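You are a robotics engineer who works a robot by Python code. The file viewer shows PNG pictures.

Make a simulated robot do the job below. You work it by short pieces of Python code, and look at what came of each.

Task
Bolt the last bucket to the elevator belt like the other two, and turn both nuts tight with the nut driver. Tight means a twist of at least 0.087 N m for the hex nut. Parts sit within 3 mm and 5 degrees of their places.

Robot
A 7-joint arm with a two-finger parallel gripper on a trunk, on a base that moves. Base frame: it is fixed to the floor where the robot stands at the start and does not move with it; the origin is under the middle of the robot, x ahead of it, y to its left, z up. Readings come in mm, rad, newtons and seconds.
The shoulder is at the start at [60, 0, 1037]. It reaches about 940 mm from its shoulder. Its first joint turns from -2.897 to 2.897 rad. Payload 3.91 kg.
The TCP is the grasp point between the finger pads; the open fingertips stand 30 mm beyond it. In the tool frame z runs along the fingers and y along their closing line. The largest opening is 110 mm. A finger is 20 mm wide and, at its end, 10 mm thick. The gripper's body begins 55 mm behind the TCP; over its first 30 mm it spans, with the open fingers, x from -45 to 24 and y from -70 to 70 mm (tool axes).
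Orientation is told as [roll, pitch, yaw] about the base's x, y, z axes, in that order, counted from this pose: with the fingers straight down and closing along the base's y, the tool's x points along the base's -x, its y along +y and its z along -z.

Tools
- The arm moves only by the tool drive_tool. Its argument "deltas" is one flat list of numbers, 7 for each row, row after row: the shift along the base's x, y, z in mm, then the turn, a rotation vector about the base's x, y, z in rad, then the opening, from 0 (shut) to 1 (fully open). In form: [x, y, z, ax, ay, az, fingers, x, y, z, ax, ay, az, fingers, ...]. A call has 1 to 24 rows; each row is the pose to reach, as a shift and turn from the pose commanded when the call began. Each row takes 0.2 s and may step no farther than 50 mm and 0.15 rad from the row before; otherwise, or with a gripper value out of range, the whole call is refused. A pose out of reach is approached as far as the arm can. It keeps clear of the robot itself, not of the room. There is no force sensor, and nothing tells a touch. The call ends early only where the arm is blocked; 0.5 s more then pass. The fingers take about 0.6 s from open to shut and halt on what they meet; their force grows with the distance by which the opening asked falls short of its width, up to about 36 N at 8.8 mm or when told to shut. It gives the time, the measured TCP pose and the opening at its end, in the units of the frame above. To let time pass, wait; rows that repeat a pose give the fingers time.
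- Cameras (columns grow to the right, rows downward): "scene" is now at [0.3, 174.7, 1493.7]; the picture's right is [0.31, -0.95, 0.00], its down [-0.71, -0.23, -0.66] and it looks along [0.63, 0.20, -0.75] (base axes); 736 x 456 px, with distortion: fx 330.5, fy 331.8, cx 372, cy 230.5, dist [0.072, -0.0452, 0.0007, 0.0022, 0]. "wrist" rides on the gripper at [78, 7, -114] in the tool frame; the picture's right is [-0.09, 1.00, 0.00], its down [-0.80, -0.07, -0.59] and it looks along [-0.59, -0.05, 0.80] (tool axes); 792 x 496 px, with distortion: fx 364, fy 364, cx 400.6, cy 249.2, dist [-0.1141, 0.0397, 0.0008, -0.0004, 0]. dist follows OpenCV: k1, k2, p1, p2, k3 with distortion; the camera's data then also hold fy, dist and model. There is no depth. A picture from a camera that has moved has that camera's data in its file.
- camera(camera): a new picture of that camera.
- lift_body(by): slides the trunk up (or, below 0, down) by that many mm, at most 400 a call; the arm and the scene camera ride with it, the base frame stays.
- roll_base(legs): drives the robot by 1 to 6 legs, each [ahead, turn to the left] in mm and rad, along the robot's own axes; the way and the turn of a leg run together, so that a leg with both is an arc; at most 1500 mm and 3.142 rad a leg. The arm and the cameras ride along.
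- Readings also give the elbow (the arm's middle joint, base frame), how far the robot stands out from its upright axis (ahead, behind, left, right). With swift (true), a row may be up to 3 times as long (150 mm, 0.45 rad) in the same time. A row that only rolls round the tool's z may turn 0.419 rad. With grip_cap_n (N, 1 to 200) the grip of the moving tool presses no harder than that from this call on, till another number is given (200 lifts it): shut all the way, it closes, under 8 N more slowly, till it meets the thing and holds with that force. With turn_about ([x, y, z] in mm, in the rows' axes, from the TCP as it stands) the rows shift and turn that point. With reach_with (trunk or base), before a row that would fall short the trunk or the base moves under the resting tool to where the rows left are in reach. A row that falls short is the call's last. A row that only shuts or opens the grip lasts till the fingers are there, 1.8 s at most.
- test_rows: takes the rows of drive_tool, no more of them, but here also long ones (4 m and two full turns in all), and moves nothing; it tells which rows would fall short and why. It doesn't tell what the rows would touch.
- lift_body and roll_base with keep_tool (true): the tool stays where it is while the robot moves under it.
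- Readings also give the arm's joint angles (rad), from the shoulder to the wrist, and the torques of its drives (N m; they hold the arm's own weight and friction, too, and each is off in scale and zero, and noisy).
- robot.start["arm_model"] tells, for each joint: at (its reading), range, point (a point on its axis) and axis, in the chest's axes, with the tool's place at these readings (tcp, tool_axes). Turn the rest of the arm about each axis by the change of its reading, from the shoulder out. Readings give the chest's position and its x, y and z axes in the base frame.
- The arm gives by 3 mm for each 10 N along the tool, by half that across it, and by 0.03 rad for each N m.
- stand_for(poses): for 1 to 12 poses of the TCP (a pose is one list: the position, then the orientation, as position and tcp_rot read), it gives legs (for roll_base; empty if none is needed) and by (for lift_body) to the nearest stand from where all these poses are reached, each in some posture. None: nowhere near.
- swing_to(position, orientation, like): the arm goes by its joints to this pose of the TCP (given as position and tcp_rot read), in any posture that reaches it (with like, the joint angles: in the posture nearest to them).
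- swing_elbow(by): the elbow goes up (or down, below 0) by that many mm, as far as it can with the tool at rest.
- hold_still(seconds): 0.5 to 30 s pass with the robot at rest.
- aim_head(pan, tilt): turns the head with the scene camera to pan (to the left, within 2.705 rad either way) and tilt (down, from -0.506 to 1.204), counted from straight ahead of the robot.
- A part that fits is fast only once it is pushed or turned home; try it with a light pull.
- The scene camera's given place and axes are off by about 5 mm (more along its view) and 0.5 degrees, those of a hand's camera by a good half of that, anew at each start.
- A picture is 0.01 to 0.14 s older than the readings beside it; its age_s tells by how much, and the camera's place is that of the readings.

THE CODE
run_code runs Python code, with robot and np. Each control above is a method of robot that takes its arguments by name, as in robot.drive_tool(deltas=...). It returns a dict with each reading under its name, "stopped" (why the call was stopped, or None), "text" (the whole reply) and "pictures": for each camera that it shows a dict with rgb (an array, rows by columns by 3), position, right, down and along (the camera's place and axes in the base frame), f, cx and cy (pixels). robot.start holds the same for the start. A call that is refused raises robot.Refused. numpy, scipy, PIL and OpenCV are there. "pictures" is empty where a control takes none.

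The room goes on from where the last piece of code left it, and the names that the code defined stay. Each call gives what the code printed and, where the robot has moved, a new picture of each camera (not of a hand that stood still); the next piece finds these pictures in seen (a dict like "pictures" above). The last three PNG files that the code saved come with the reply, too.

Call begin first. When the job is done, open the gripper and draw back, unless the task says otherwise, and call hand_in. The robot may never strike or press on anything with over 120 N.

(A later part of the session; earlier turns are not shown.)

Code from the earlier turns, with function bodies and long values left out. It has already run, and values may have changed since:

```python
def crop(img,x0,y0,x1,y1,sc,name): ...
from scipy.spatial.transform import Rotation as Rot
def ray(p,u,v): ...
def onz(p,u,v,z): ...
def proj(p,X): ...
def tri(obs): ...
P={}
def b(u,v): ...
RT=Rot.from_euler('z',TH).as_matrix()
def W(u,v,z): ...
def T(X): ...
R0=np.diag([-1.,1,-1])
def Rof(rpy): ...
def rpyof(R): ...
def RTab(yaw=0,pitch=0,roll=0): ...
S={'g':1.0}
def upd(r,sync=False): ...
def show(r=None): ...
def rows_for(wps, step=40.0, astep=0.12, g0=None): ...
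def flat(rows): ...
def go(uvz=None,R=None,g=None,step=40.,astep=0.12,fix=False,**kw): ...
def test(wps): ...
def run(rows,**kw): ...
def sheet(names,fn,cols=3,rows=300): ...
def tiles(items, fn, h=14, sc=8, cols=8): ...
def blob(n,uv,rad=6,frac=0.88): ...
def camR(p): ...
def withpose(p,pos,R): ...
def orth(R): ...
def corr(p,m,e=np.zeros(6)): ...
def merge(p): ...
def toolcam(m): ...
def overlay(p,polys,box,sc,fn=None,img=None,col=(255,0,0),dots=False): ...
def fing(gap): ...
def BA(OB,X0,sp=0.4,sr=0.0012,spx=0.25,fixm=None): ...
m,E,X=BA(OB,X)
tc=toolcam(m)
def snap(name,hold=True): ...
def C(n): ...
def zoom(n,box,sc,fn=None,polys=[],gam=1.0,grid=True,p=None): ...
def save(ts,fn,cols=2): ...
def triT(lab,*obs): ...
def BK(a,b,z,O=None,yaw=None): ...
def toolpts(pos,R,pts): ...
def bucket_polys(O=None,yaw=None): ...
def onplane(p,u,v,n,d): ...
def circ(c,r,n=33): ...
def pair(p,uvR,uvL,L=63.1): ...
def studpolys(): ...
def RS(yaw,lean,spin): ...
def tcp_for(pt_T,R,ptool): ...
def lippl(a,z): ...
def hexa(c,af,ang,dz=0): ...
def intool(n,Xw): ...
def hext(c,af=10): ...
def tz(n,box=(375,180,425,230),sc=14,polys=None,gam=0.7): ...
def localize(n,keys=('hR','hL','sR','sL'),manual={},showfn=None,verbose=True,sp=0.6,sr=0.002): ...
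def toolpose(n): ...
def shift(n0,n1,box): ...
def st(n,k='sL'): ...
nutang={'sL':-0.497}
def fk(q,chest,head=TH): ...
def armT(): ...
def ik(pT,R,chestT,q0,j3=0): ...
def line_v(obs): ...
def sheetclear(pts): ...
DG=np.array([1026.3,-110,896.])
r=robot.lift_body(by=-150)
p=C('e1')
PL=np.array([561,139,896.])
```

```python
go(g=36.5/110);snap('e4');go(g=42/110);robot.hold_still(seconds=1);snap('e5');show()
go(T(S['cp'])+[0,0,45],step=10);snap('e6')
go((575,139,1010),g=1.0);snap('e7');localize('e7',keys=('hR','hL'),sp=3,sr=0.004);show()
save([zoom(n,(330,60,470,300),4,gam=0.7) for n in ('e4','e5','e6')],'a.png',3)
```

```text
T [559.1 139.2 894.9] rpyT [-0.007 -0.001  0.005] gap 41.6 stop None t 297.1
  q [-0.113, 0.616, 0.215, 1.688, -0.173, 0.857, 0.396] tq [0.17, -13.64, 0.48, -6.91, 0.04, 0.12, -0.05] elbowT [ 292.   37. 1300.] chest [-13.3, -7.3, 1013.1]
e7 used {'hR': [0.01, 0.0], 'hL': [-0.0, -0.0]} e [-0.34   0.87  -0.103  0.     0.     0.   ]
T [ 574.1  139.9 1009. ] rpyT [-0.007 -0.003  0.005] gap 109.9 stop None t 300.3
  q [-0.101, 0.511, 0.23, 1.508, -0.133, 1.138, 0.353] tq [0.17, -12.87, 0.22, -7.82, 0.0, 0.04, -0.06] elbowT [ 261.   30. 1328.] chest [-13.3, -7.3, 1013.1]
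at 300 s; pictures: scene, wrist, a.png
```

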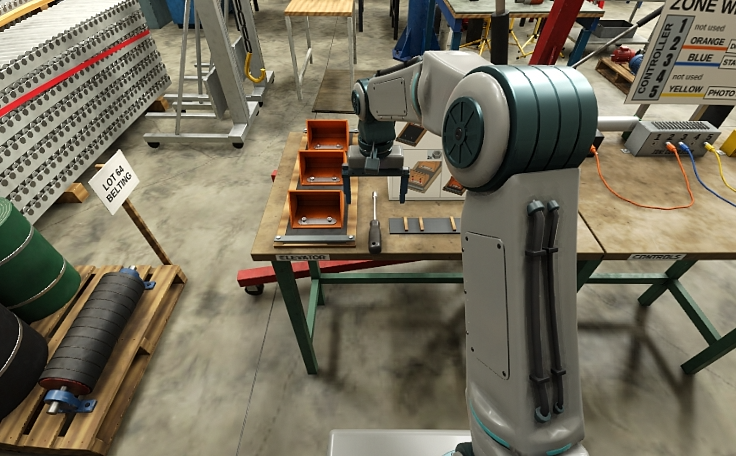

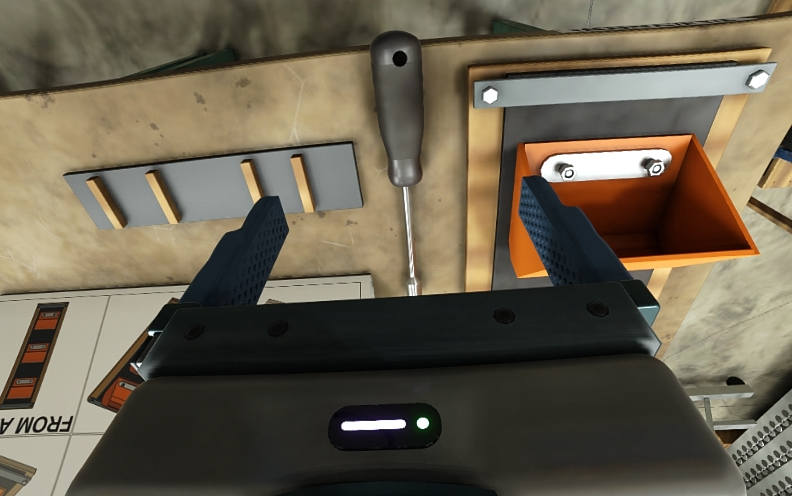

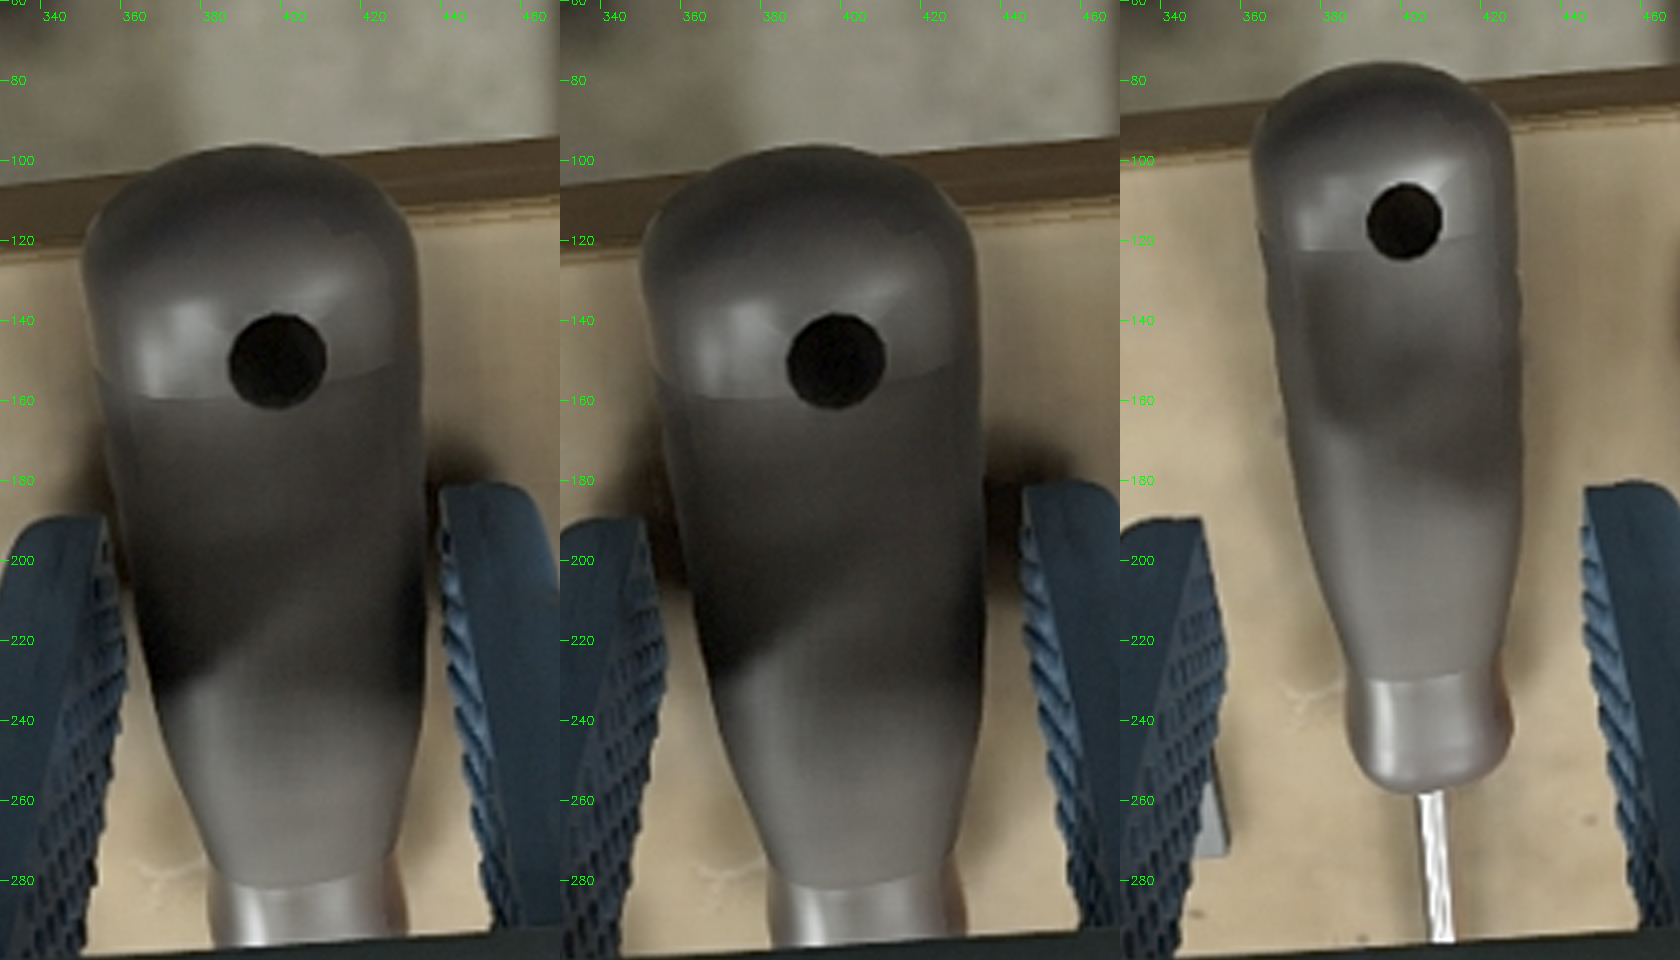

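```python
go((630,139,1020));snap('e8');localize('e8',keys=('hR','hL'),sp=2,sr=0.004)
def RSv(lean,spin): return RT@Rot.from_euler('x',lean).as_matrix()@Rot.from_euler('z',spin).as_matrix()@R0
go((620,120,1010),RSv(0.2,np.pi/2));go((620,135,965),RSv(0.5,np.pi/2));snap('e9');localize('e9',keys=('hR','hL'),sp=2,sr=0.004);show()
save([zoom('e8',(340,0,460,280),4,gam=0.7)],'b.png',1)
zoom('e9',(180,100,620,220),4,'a.png',gam=0.7)
```

```text
e8 used {} e [0. 0. 0. 0. 0. 0.]
e9 used {'hR': [0.0, 0.01]} e [-0.353  0.177  0.537  0.     0.     0.   ]
T [618.8 135.3 962.7] rpyT [-0.009 -0.493  1.579] gap 109.9 stop None t 306.3
  q [0.428, 0.782, 0.799, 1.48, -0.052, 0.958, -1.377] tq [0.03, -14.19, 3.95, -6.79, 0.35, 0.05, -0.03] elbowT [ 314.  -96. 1262.] chest [-14.8, -5.8, 1012.3]
at 306 s; pictures: scene, wrist, b.png, a.png
```

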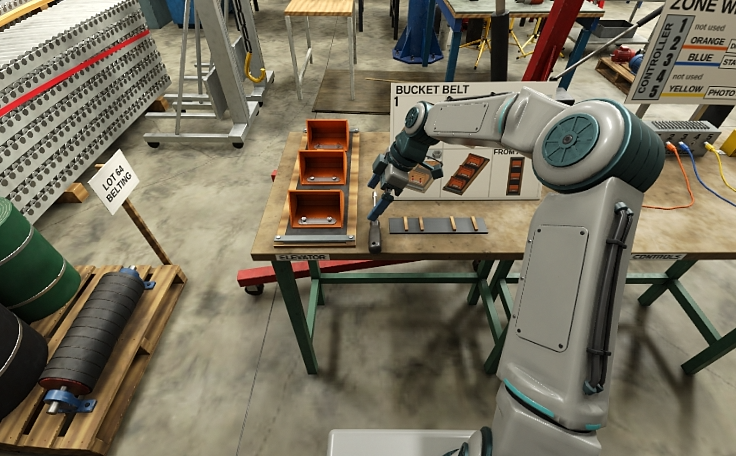

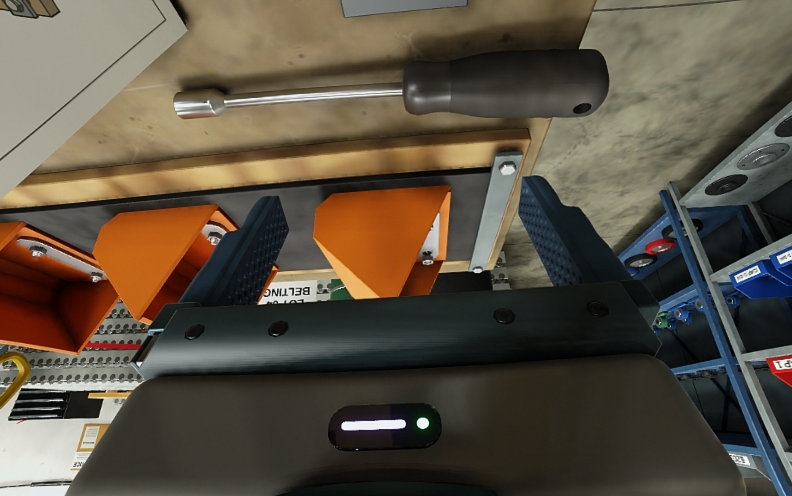

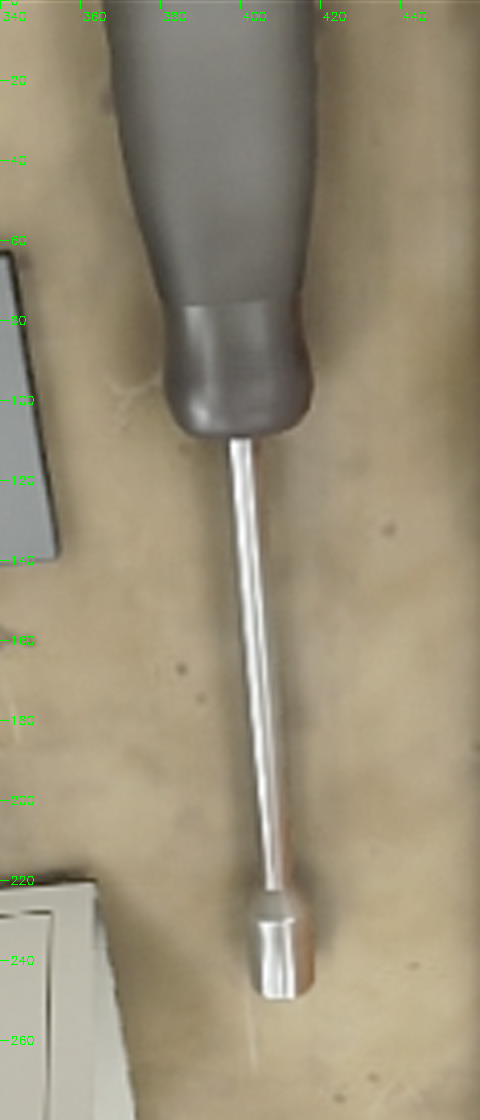

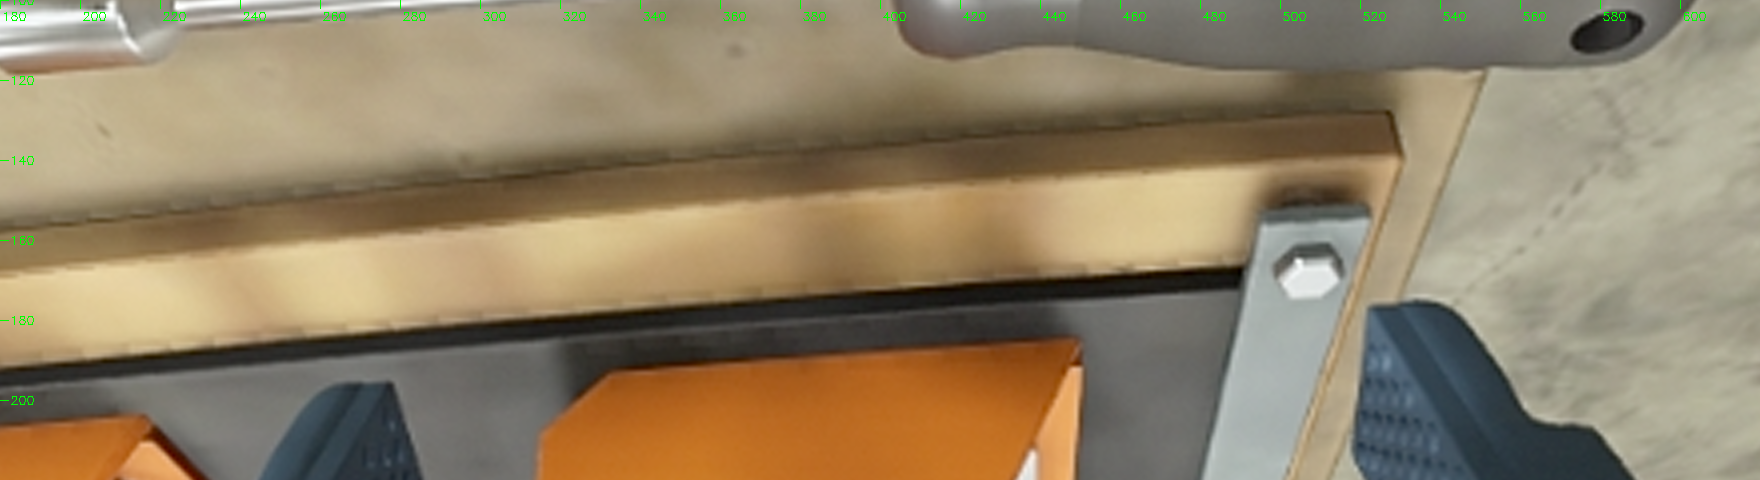

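```python
E['e8']=E['e7'].copy()
def onv(p,u,v,vv): return T(onplane(p,u,v,RT[:,1],vv))
print('top',[T(onz(C('e8'),u,v,z)).round(1) for u,v,z in [(393,20,875),(399.5,96,874),(410.3,240,868)]],[T(onz(C('e7'),u,v,z)).round(1) for u,v,z in [(395.5,55,877),(405,174,874)]])
print('side',[onv(C('e9'),u,v,140.7).round(1) for u,v in [(578,83),(500,84.5),(418,88),(403,89.5),(228,101),(195,104),(176,106),(609,82)]])
PROF=[(0,8),(2,13),(6,15.5),(15,16),(55,16),(68,14),(82,11.3),(93,12.8),(100,10),(102,3.5),(202,3.5),(207,7),(229,7)]
def drv_polys(p,butt,dirv):
    dirv=np.array(dirv)/np.linalg.norm(dirv);out=[[],[]]
    for s_,r_ in PROF:
        c=butt+dirv*s_;n=np.cross(dirv,c-p['position']);n/=np.linalg.norm(n)
        out[0].append(c+n*r_);out[1].append(c-n*r_)
    e1=np.cross(dirv,[0.3,0.5,0.1]);e1/=np.linalg.norm(e1);e2=np.cross(dirv,e1)
    ring=np.array([butt+dirv*PROF[-1][0]+PROF[-1][1]*(np.cos(t)*e1+np.sin(t)*e2) for t in np.linspace(0,2*np.pi,33)])
    return [np.array(o) for o in out]+[ring]
bt=W(511,140.3,877.5);dv=W(229,0.6,-9.5)
zoom('e9',(160,30,620,130),4,'a.png',gam=0.7,polys=drv_polys(C('e9'),bt,dv))
save([zoom(n,(340,0,460,280),4,gam=0.7,polys=drv_polys(C(n),bt,dv)) for n in ('e7','e8')],'b.png',2)
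```

```text
top [array([559.9, 140.8, 875. ]), array([607.1, 140.7, 874. ]), array([732.9, 139.1, 868. ])] [array([525.5, 141.6, 877. ]), array([608. , 140.9, 874. ])]
side [array([524.2, 140.7, 875.5]), array([564.6, 140.7, 873.7]), array([606.9, 140.7, 872.1]), array([614.8, 140.7, 872.3]), array([711.7, 140.7, 866.8]), array([731.8, 140.7, 865.8]), array([743.7, 140.7, 865.4]), array([507.9, 140.7, 875.8])]
at 306 s; pictures: a.png, b.png
```

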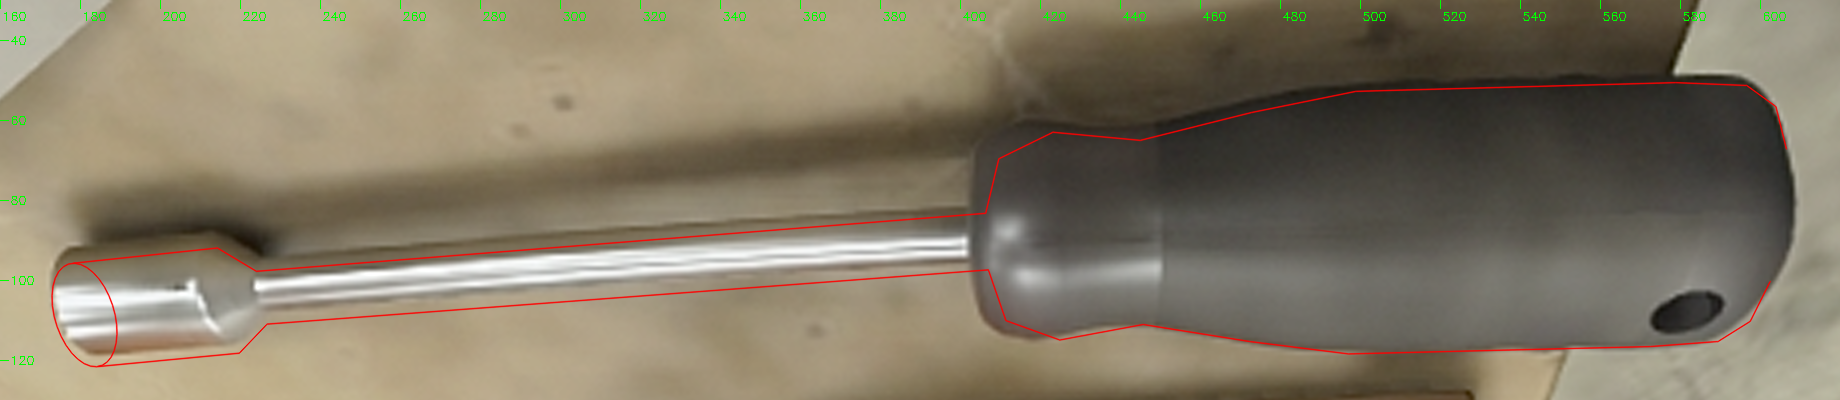

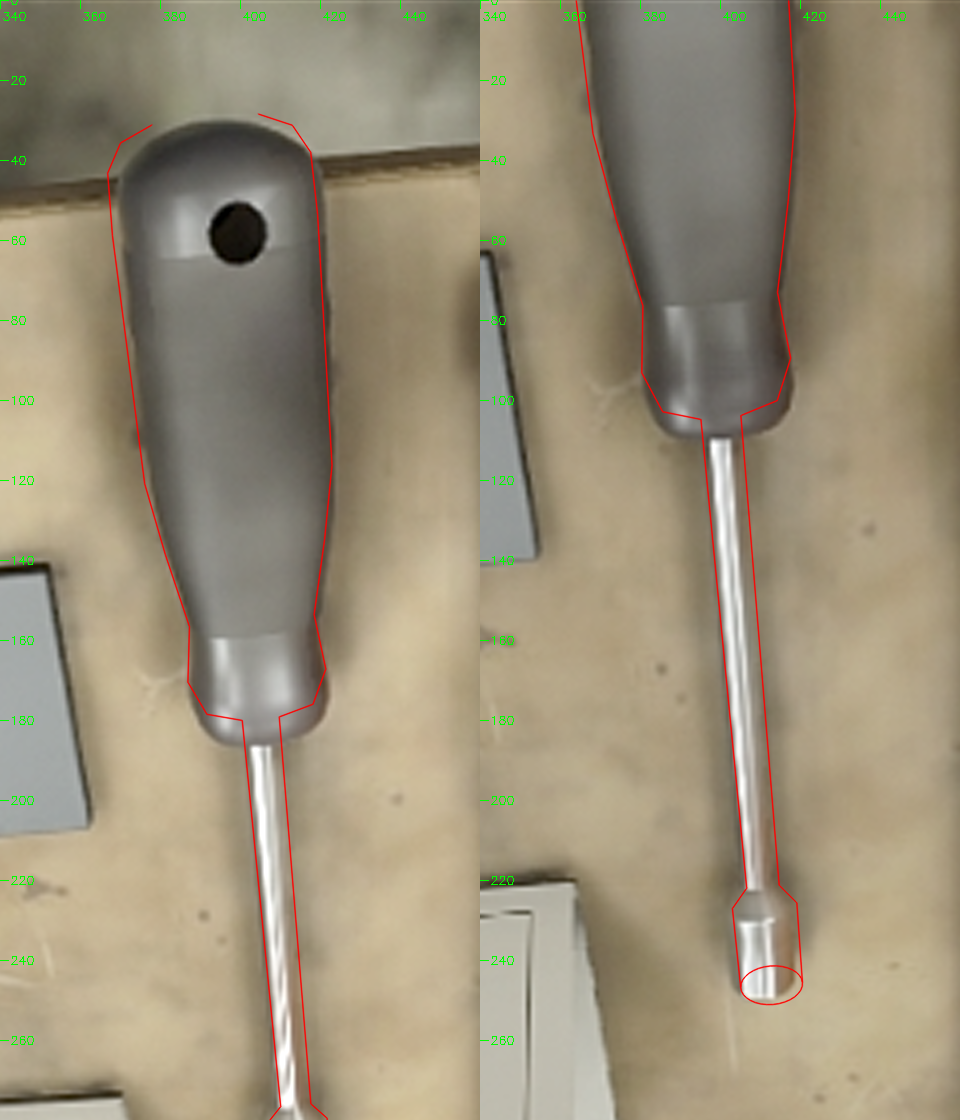

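```python
go((600,130,1030),RSv(0.1,np.pi/2));go((520,141,1040),RTab(),g=48/110);show()
bt=np.array([511,141.6,876.1]);dv=np.array([1,-0.011,-0.041]);dv/=np.linalg.norm(dv)
Rc=RTab(yaw=-0.011,pitch=-np.pi/2+0.041);print(T(Rc[:,2]),T(Rc[:,0]))
CG=bt+dv*33
rows=rows_for([(W(470,141,1000),RTab(pitch=-0.8),0.44),(W(450,142,940),Rc,0.44),(W(*(CG-dv*85)),Rc,0.44),(W(*CG),Rc,0.44)],step=45,astep=0.14)
print(len(rows));print(robot.test_rows(deltas=flat(rows))['text'])
```

```text
T [ 518.4  140.5 1039.4] rpyT [-0.002  0.004 -0.001] gap 48.3 stop None t 310.8
  q [-0.056, 0.358, 0.304, 1.663, -0.115, 1.143, 0.387] tq [-0.48, -11.26, 0.43, -7.71, -0.03, 0.05, 0.04] elbowT [ 209.   22. 1356.] chest [-14.6, -5.9, 1012.3]
[ 0.999 -0.011 -0.041] [-0.041  0.    -0.999]
16
would fall short: row 9, 10, 11, 12, 13, 14, 15 (row 9: joint 4 at its end (1 is at the shoulder); short by 7.0 mm and 0.07 rad; another posture of the arm reaches the last pose; with reach_with the robot looks for a place from which the rows are in reach)
at 311 s; pictures: scene, wrist
```

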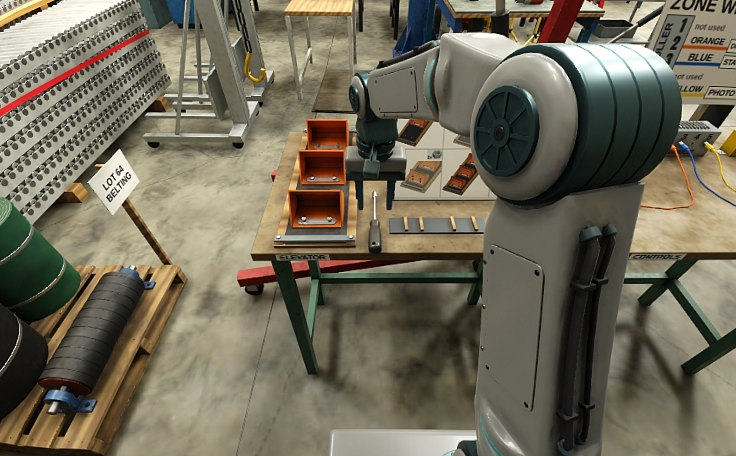

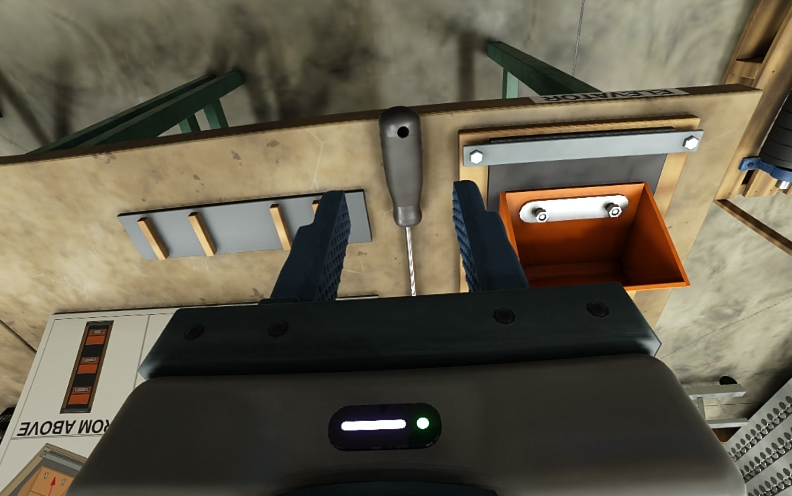

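```python
g48=48/110
rows=rows_for([(W(560,141.2,1000),RTab(pitch=-0.8),g48),(W(CG[0],CG[1],970),Rc,g48),(W(*CG),Rc,g48)],step=45,astep=0.14)
print(len(rows));t_=robot.test_rows(deltas=flat(rows))['text'];print(t_)
if 'every row' in t_:
    go((560,141.2,1000),RTab(pitch=-0.8),astep=0.1);show()
    go((CG[0],CG[1],960),Rc,astep=0.1);show();print(armT().round(0))
```

```text
15
every row is in reach
T [558.3 142.6 998.7] rpyT [-0.009 -0.795  0.007] gap 48.3 stop None t 313.0
  q [-0.672, 0.258, -0.339, 2.143, -1.562, 0.182, 1.861] tq [0.58, -9.06, -0.92, -7.75, -0.07, 0.19, -0.09] elbowT [ 155.   73. 1371.] chest [-15.0, -5.9, 1011.9]
T [542.1 141.2 957.8] rpyT [-0.092 -1.529  0.078] gap 48.3 stop None t 315.2
  q [-0.283, 0.597, 0.195, 2.417, -2.679, 1.456, 2.979] tq [-0.23, -10.93, -0.23, -3.2, -0.14, 0.91, 0.03] elbowT [ 276.   76. 1305.] chest [-14.9, -5.8, 1012.3]
[[  44.    1.  852.]
 [  44.    1. 1012.]
 [ 106.   19. 1107.]
 [ 277.   76. 1306.]
 [ 320.  109. 1201.]
 [ 338.  146.  966.]
 [ 408.  145.  963.]
 [ 543.  143.  958.]]
at 315 s; pictures: scene, wrist
```

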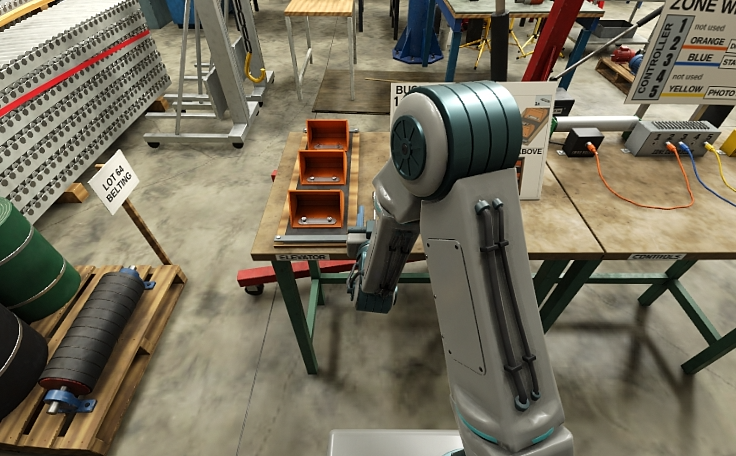

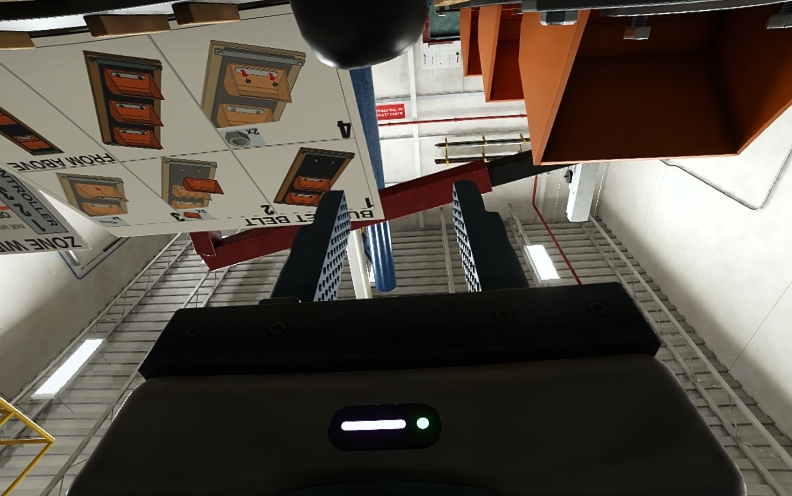

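```python
def spin(R,a): return R@Rot.from_euler('z',a).as_matrix()
go(R=spin(Rc,-1.5),astep=0.14);Ru=spin(Rc,-np.pi);go(R=Ru,astep=0.14);show()
go(CG+[0,0,40],Ru,step=12,fix=True);snap('e10');show()
localize('e10',keys=('hR',),sp=1.5,sr=0.003)
zoom('e10',(320,100,480,300),5,'a.png',gam=0.7,polys=drv_polys(C('e10'),W(*bt),W(*dv)))
```

```text
T [543.5 141.2 958.6] rpyT [ 0.16   1.533 -2.987] gap 48.3 stop None t 320.7
  q [-0.946, 0.668, -0.546, 2.417, -2.658, 1.264, 0.225] tq [0.34, -10.41, -3.13, -2.95, 0.31, 0.89, 0.03] elbowT [ 214.  200. 1290.] chest [-14.8, -5.8, 1011.9]
T [543.5 142.5 914.7] rpyT [ 0.072  1.523 -3.081] gap 48.3 stop None t 323.2
  q [-0.913, 0.798, -0.492, 2.388, -2.616, 1.328, 0.286] tq [0.24, -11.18, -3.75, -2.05, 0.27, 0.83, -0.02] elbowT [ 239.  222. 1256.] chest [-14.9, -5.8, 1011.9]
e10 used {} e [0. 0. 0. 0. 0. 0.]
at 323 s; pictures: scene, wrist, a.png
```

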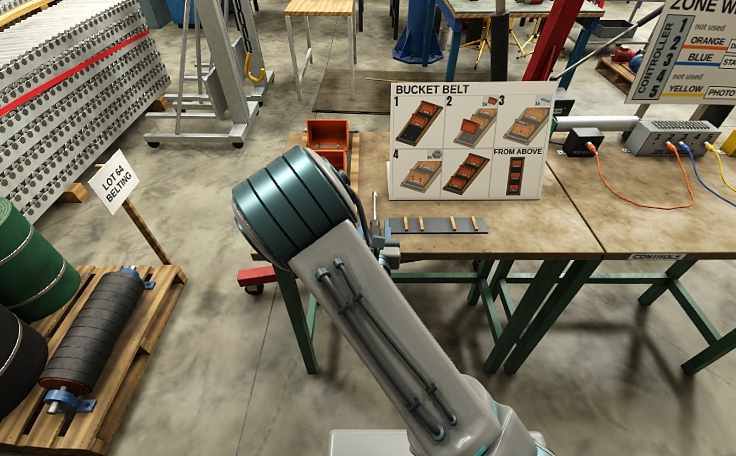

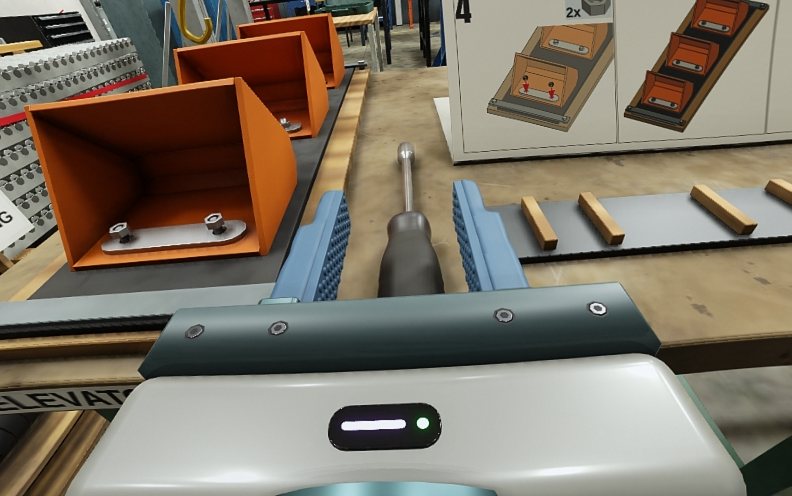

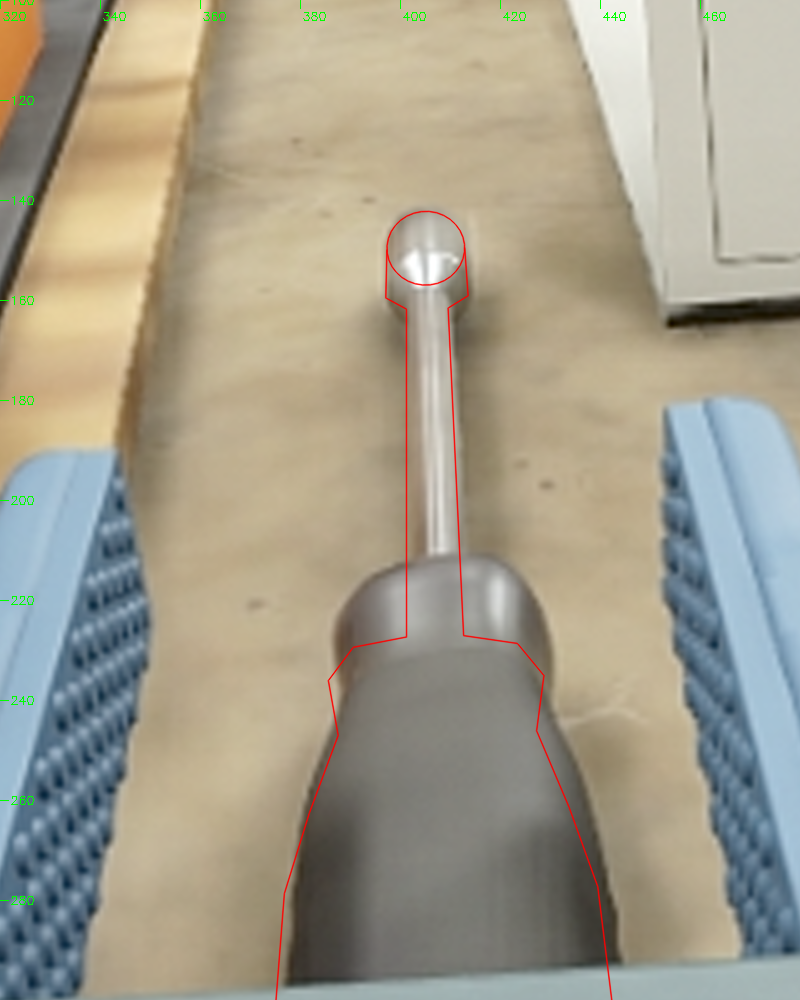

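```python
h=onz(C('e10'),410.4,290,874.5);ht=intool('e10',h);tp_=intool('e10',W(*(bt+dv*229)));print(ht,tp_)
cur=T(S['cp'])+T(S['cR']@[0,ht[1],0])
go(cur+[0,0,-20],step=8);go([cur[0],cur[1],cur[2]-38],step=5);snap('e11');show()
print(intool('e11',W(*(bt+dv*33))),intool('e11',W(*(bt+dv*229))))
def tdrv(n,off=(0,0),dirv=(0,0,1),s0=-33,box=(330,70,470,300),sc=4,gam=0.7):
    pt=withpose(P[n],tc['position'],camR(tc))
    return zoom(n,box,sc,p=pt,polys=drv_polys(pt,np.array([off[0],off[1],s0]),dirv),gam=gam)
save([tdrv('e11'),tdrv('e11',box=(370,85,420,135),sc=14)],'a.png')
```

```text
[-39.695   1.616  15.153] [-38.72    0.395 198.457]
T [542.8 140.  878.1] rpyT [ 0.074  1.524 -3.081] gap 48.3 stop None t 325.8
  q [-0.883, 0.915, -0.452, 2.356, -2.588, 1.393, 0.337] tq [0.11, -11.89, -3.78, -1.31, 0.41, 0.78, -0.04] elbowT [ 262.  237. 1217.] chest [-14.9, -5.8, 1011.9]
[-2.797 -1.172  0.805] [ -1.701  -1.691 196.801]
at 326 s; pictures: scene, wrist, a.png
```

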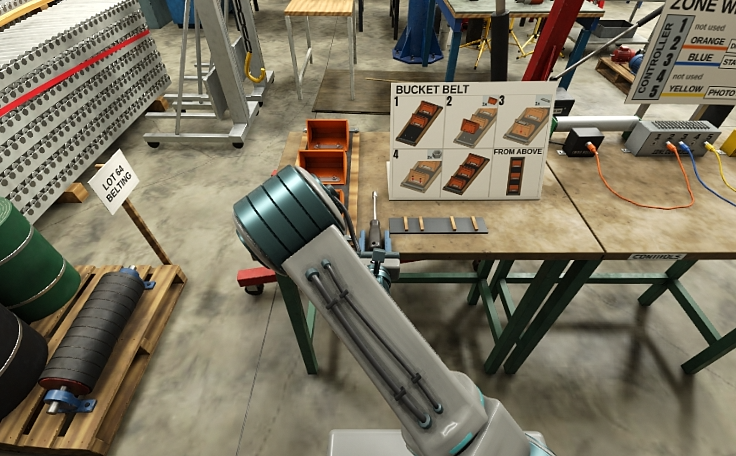

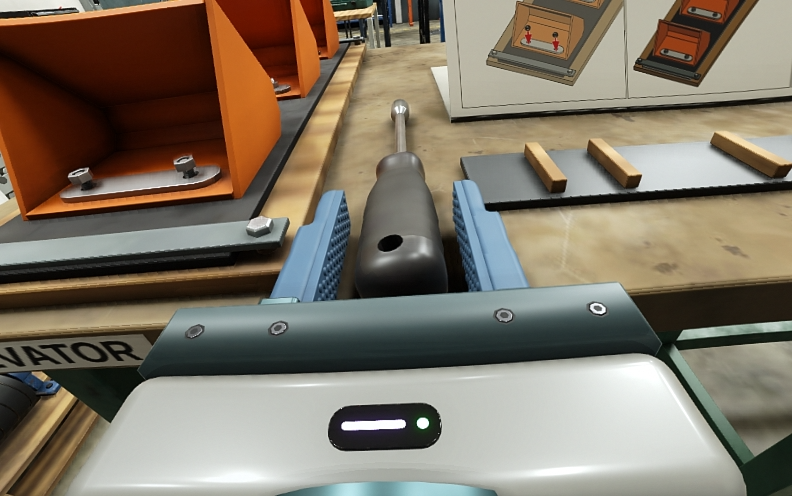

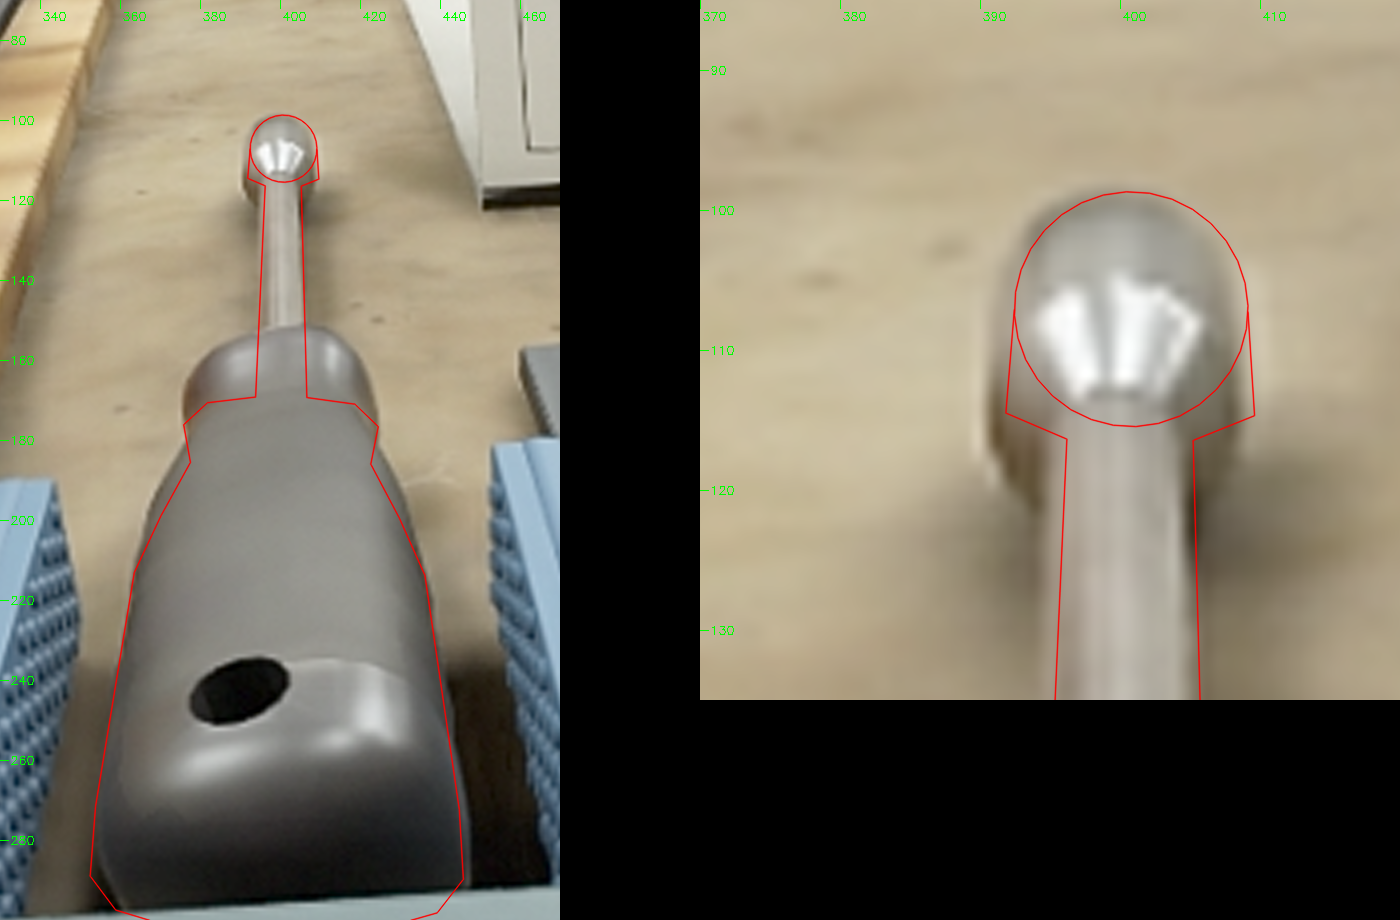

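```python
CGc=T(S['cp'])+[0,0,-1]
go(CGc);go(g=0,grip_cap_n=200);snap('e12');show()
CGR=S['cR'].copy()
go(CGc+[0,0,15],step=4);go(CGc+[0,0,70],step=15);snap('e13');show()
save([tdrv('e12'),tdrv('e13'),tdrv('e13',box=(370,85,420,135),sc=14)],'a.png',3)
```

```text
T [542.5 141.3 875.1] rpyT [-0.022  1.526  3.106] gap 32.9 stop None t 327.8
  q [-0.883, 0.922, -0.449, 2.353, -2.583, 1.396, 0.34] tq [0.01, -12.58, -3.86, -1.21, 0.3, 0.83, -0.05] elbowT [ 262.  243. 1211.] chest [-14.9, -5.8, 1011.9]
T [543.3 140.8 946.2] rpyT [-0.024  1.527  3.104] gap 32.8 stop None t 330.6
  q [-0.932, 0.7, -0.525, 2.41, -2.639, 1.278, 0.241] tq [0.08, -10.78, -3.79, -3.35, 0.34, 1.03, -0.02] elbowT [ 219.  206. 1282.] chest [-14.7, -8.0, 1011.5]
at 331 s; pictures: scene, wrist
```

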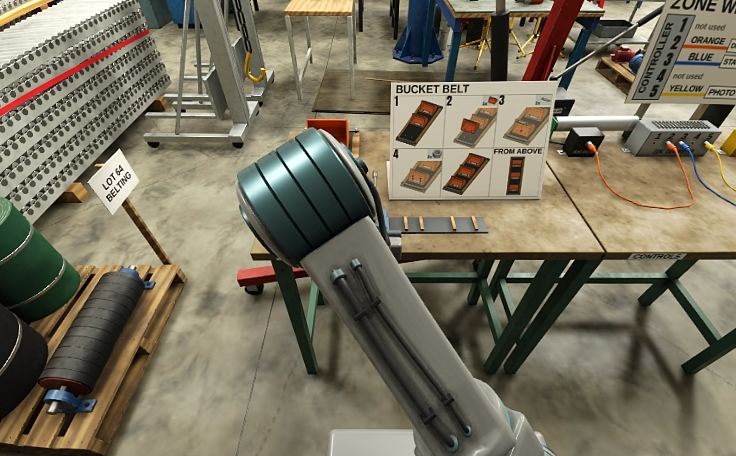

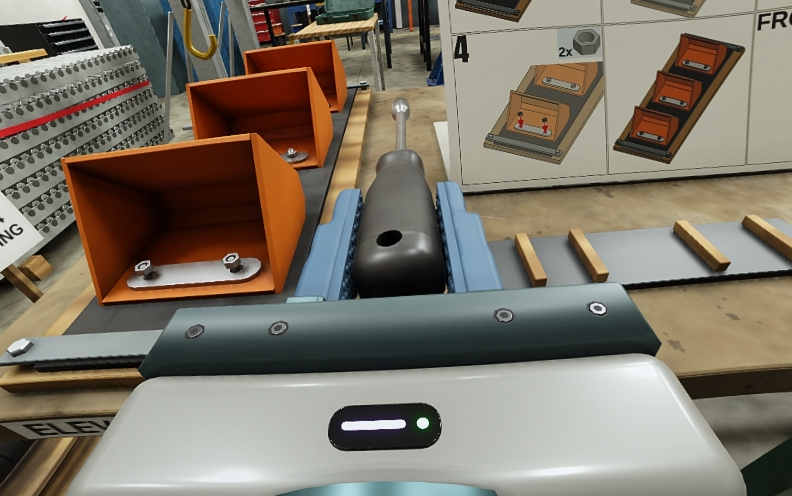

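```python
save([tdrv('e12'),tdrv('e13'),tdrv('e13',box=(370,85,420,135),sc=14)],'c.png',3)
Rv=RTab(yaw=np.pi)
rows=rows_for([(W(560,143,1040),S['cR'],0.),(W(545,143,1130),Rv,0.)],step=30,astep=0.1)
t_=robot.test_rows(deltas=flat(rows))['text'];print(len(rows),t_)
if 'every row' in t_:
    run(rows);show()
    go(R=RTab(yaw=np.pi/2),astep=0.14);go(R=RTab(),astep=0.14);show()
    go((430,143,1150))
    r=robot.lift_body(by=60);upd(r,True)
    r=robot.roll_base(legs=[[140,0]]);upd(r,True);show()
```

```text
20 every row is in reach
T [ 543.8  143.9 1130.2] rpyT [-0.001  0.002 -3.14 ] gap 32.8 stop None t 335.3
  q [-0.546, 0.375, -0.372, 1.377, 0.136, 1.41, -2.969] tq [0.07, -11.82, -1.89, -8.46, -0.05, -0.02, 0.01] elbowT [ 199.   78. 1353.] chest [-14.8, -6.7, 1012.2]
T [ 543.1  142.7 1130.5] rpyT [ 0.003 -0.005 -0.001] gap 32.8 stop None t 340.9
  q [-0.929, 0.51, -0.991, 1.374, 0.424, 1.475, -0.044] tq [0.18, -11.25, -4.35, -8.09, 0.02, 0.15, -0.06] elbowT [ 188.  144. 1334.] chest [-15.3, -6.7, 1011.8]
T [ 569.1  141.9 1209.4] rpyT [ 0.003 -0.004  0.001] gap 32.8 stop None t 345.0
  q [-1.407, 0.127, -1.148, 1.719, 0.12, 1.367, 0.23] tq [0.35, -4.46, -1.95, -9.36, 0.11, 0.19, -0.06] elbowT [ 227.   56. 1448.] chest [110.9, 55.9, 1072.5]
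at 345 s; pictures: scene, wrist
```

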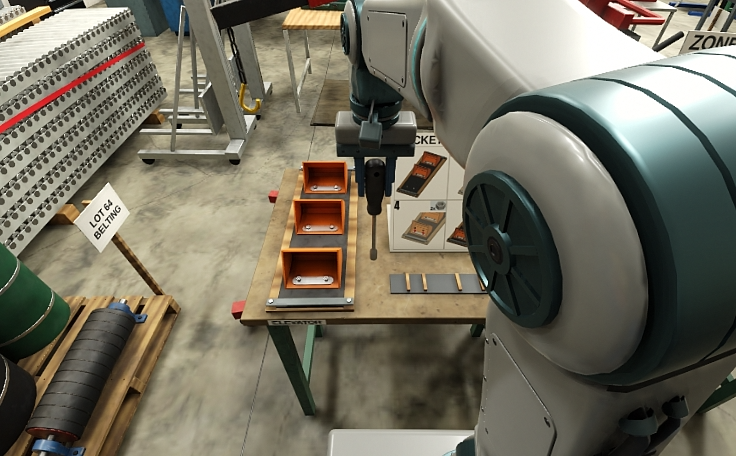

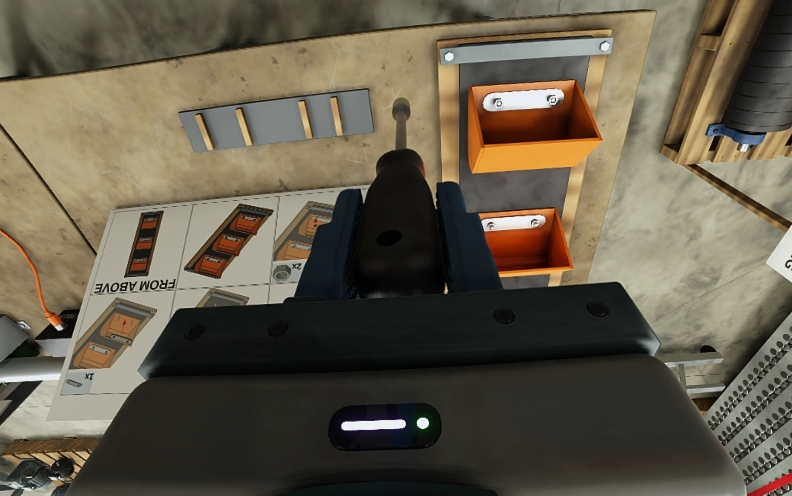

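```python
import os,time
print(os.getcwd(),[(f,os.path.getsize(f),round(time.time()-os.path.getmtime(f))) for f in os.listdir('.') if f.endswith('.png')])
snap('e14')
save([tdrv('e12',box=(370,85,420,135),sc=10),tdrv('e13',box=(370,85,420,135),sc=10),tdrv('e14',box=(370,85,420,135),sc=10)],'z1.png',3)
```

```text
/workdir/runs/start0 [('l1.png', 1689119, 1680), ('l2.png', 1199927, 1676), ('a.png', 1035727, 49), ('c.png', 1035727, 34), ('l0.png', 1481505, 1685), ('b.png', 680299, 198)]
at 346 s; pictures: scene, wrist, z1.png
```

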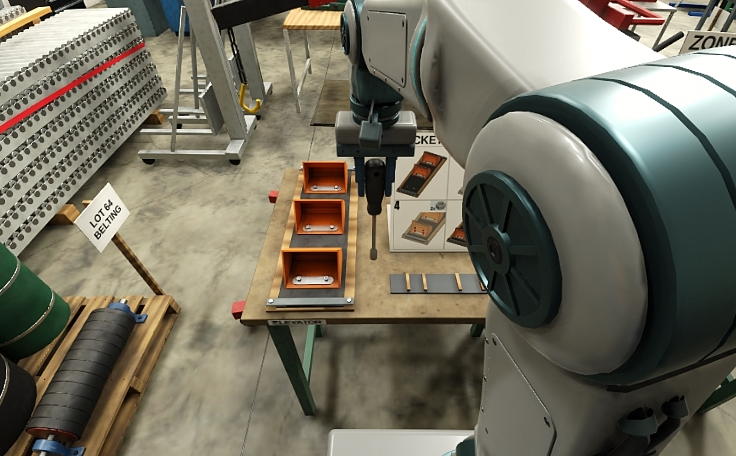

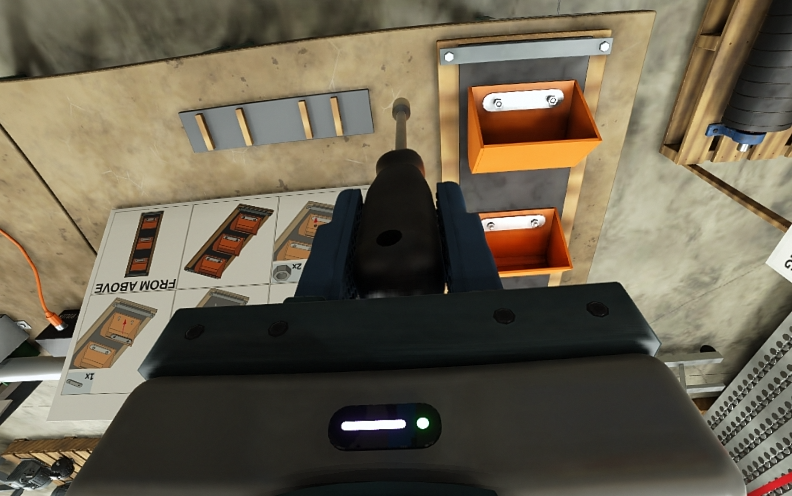

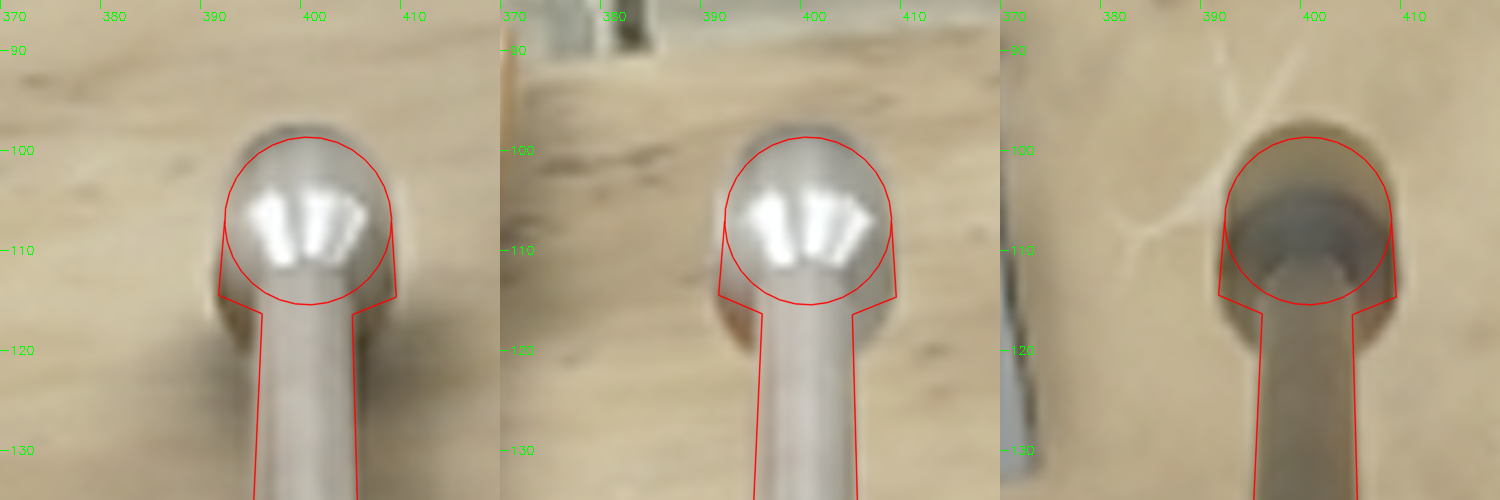

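```python
TIP=np.array([0.9,-0.1,196.5])
def pose_tip(k,dz,yaw,off=np.zeros(3)):
    R=RTab(yaw=yaw); return T(X[k])+[0,0,dz]+off-T(R@TIP),R
go((590,300,1200),step=25)
p_,R_=pose_tip('sL',55,0,np.array([-8,0,0]));go(p_,R_,step=15,fix=True);snap('L0');show();localize('L0',keys=('hR','hL'),sp=2,sr=0.003)
print(intool('L0',X['sL'])-TIP)
def nutpolys(dz=0): return [hexa(X[k],10,nutang[k],dz) for k in ('sL','sR')]
zoom('L0',(315,60,435,130),12,'z1.png',polys=nutpolys(),gam=0.8)
```

```text
T [ 596.9  320.1 1147.5] rpyT [-0.001  0.003  0.003] gap 32.8 stop None t 349.7
  q [-1.306, 0.534, -0.965, 1.473, 0.443, 1.368, 0.309] tq [0.23, -11.17, -4.42, -8.08, 0.06, 0.11, -0.08] elbowT [ 272.  195. 1387.] chest [110.6, 55.9, 1072.5]
L0 used {'hR': [0.05, -0.04], 'hL': [-0.06, 0.03]} e [ 0.942 -0.23  -3.208  0.    -0.    -0.001]
[-9.725 -0.3   53.158]
at 350 s; pictures: scene, wrist, z1.png
```

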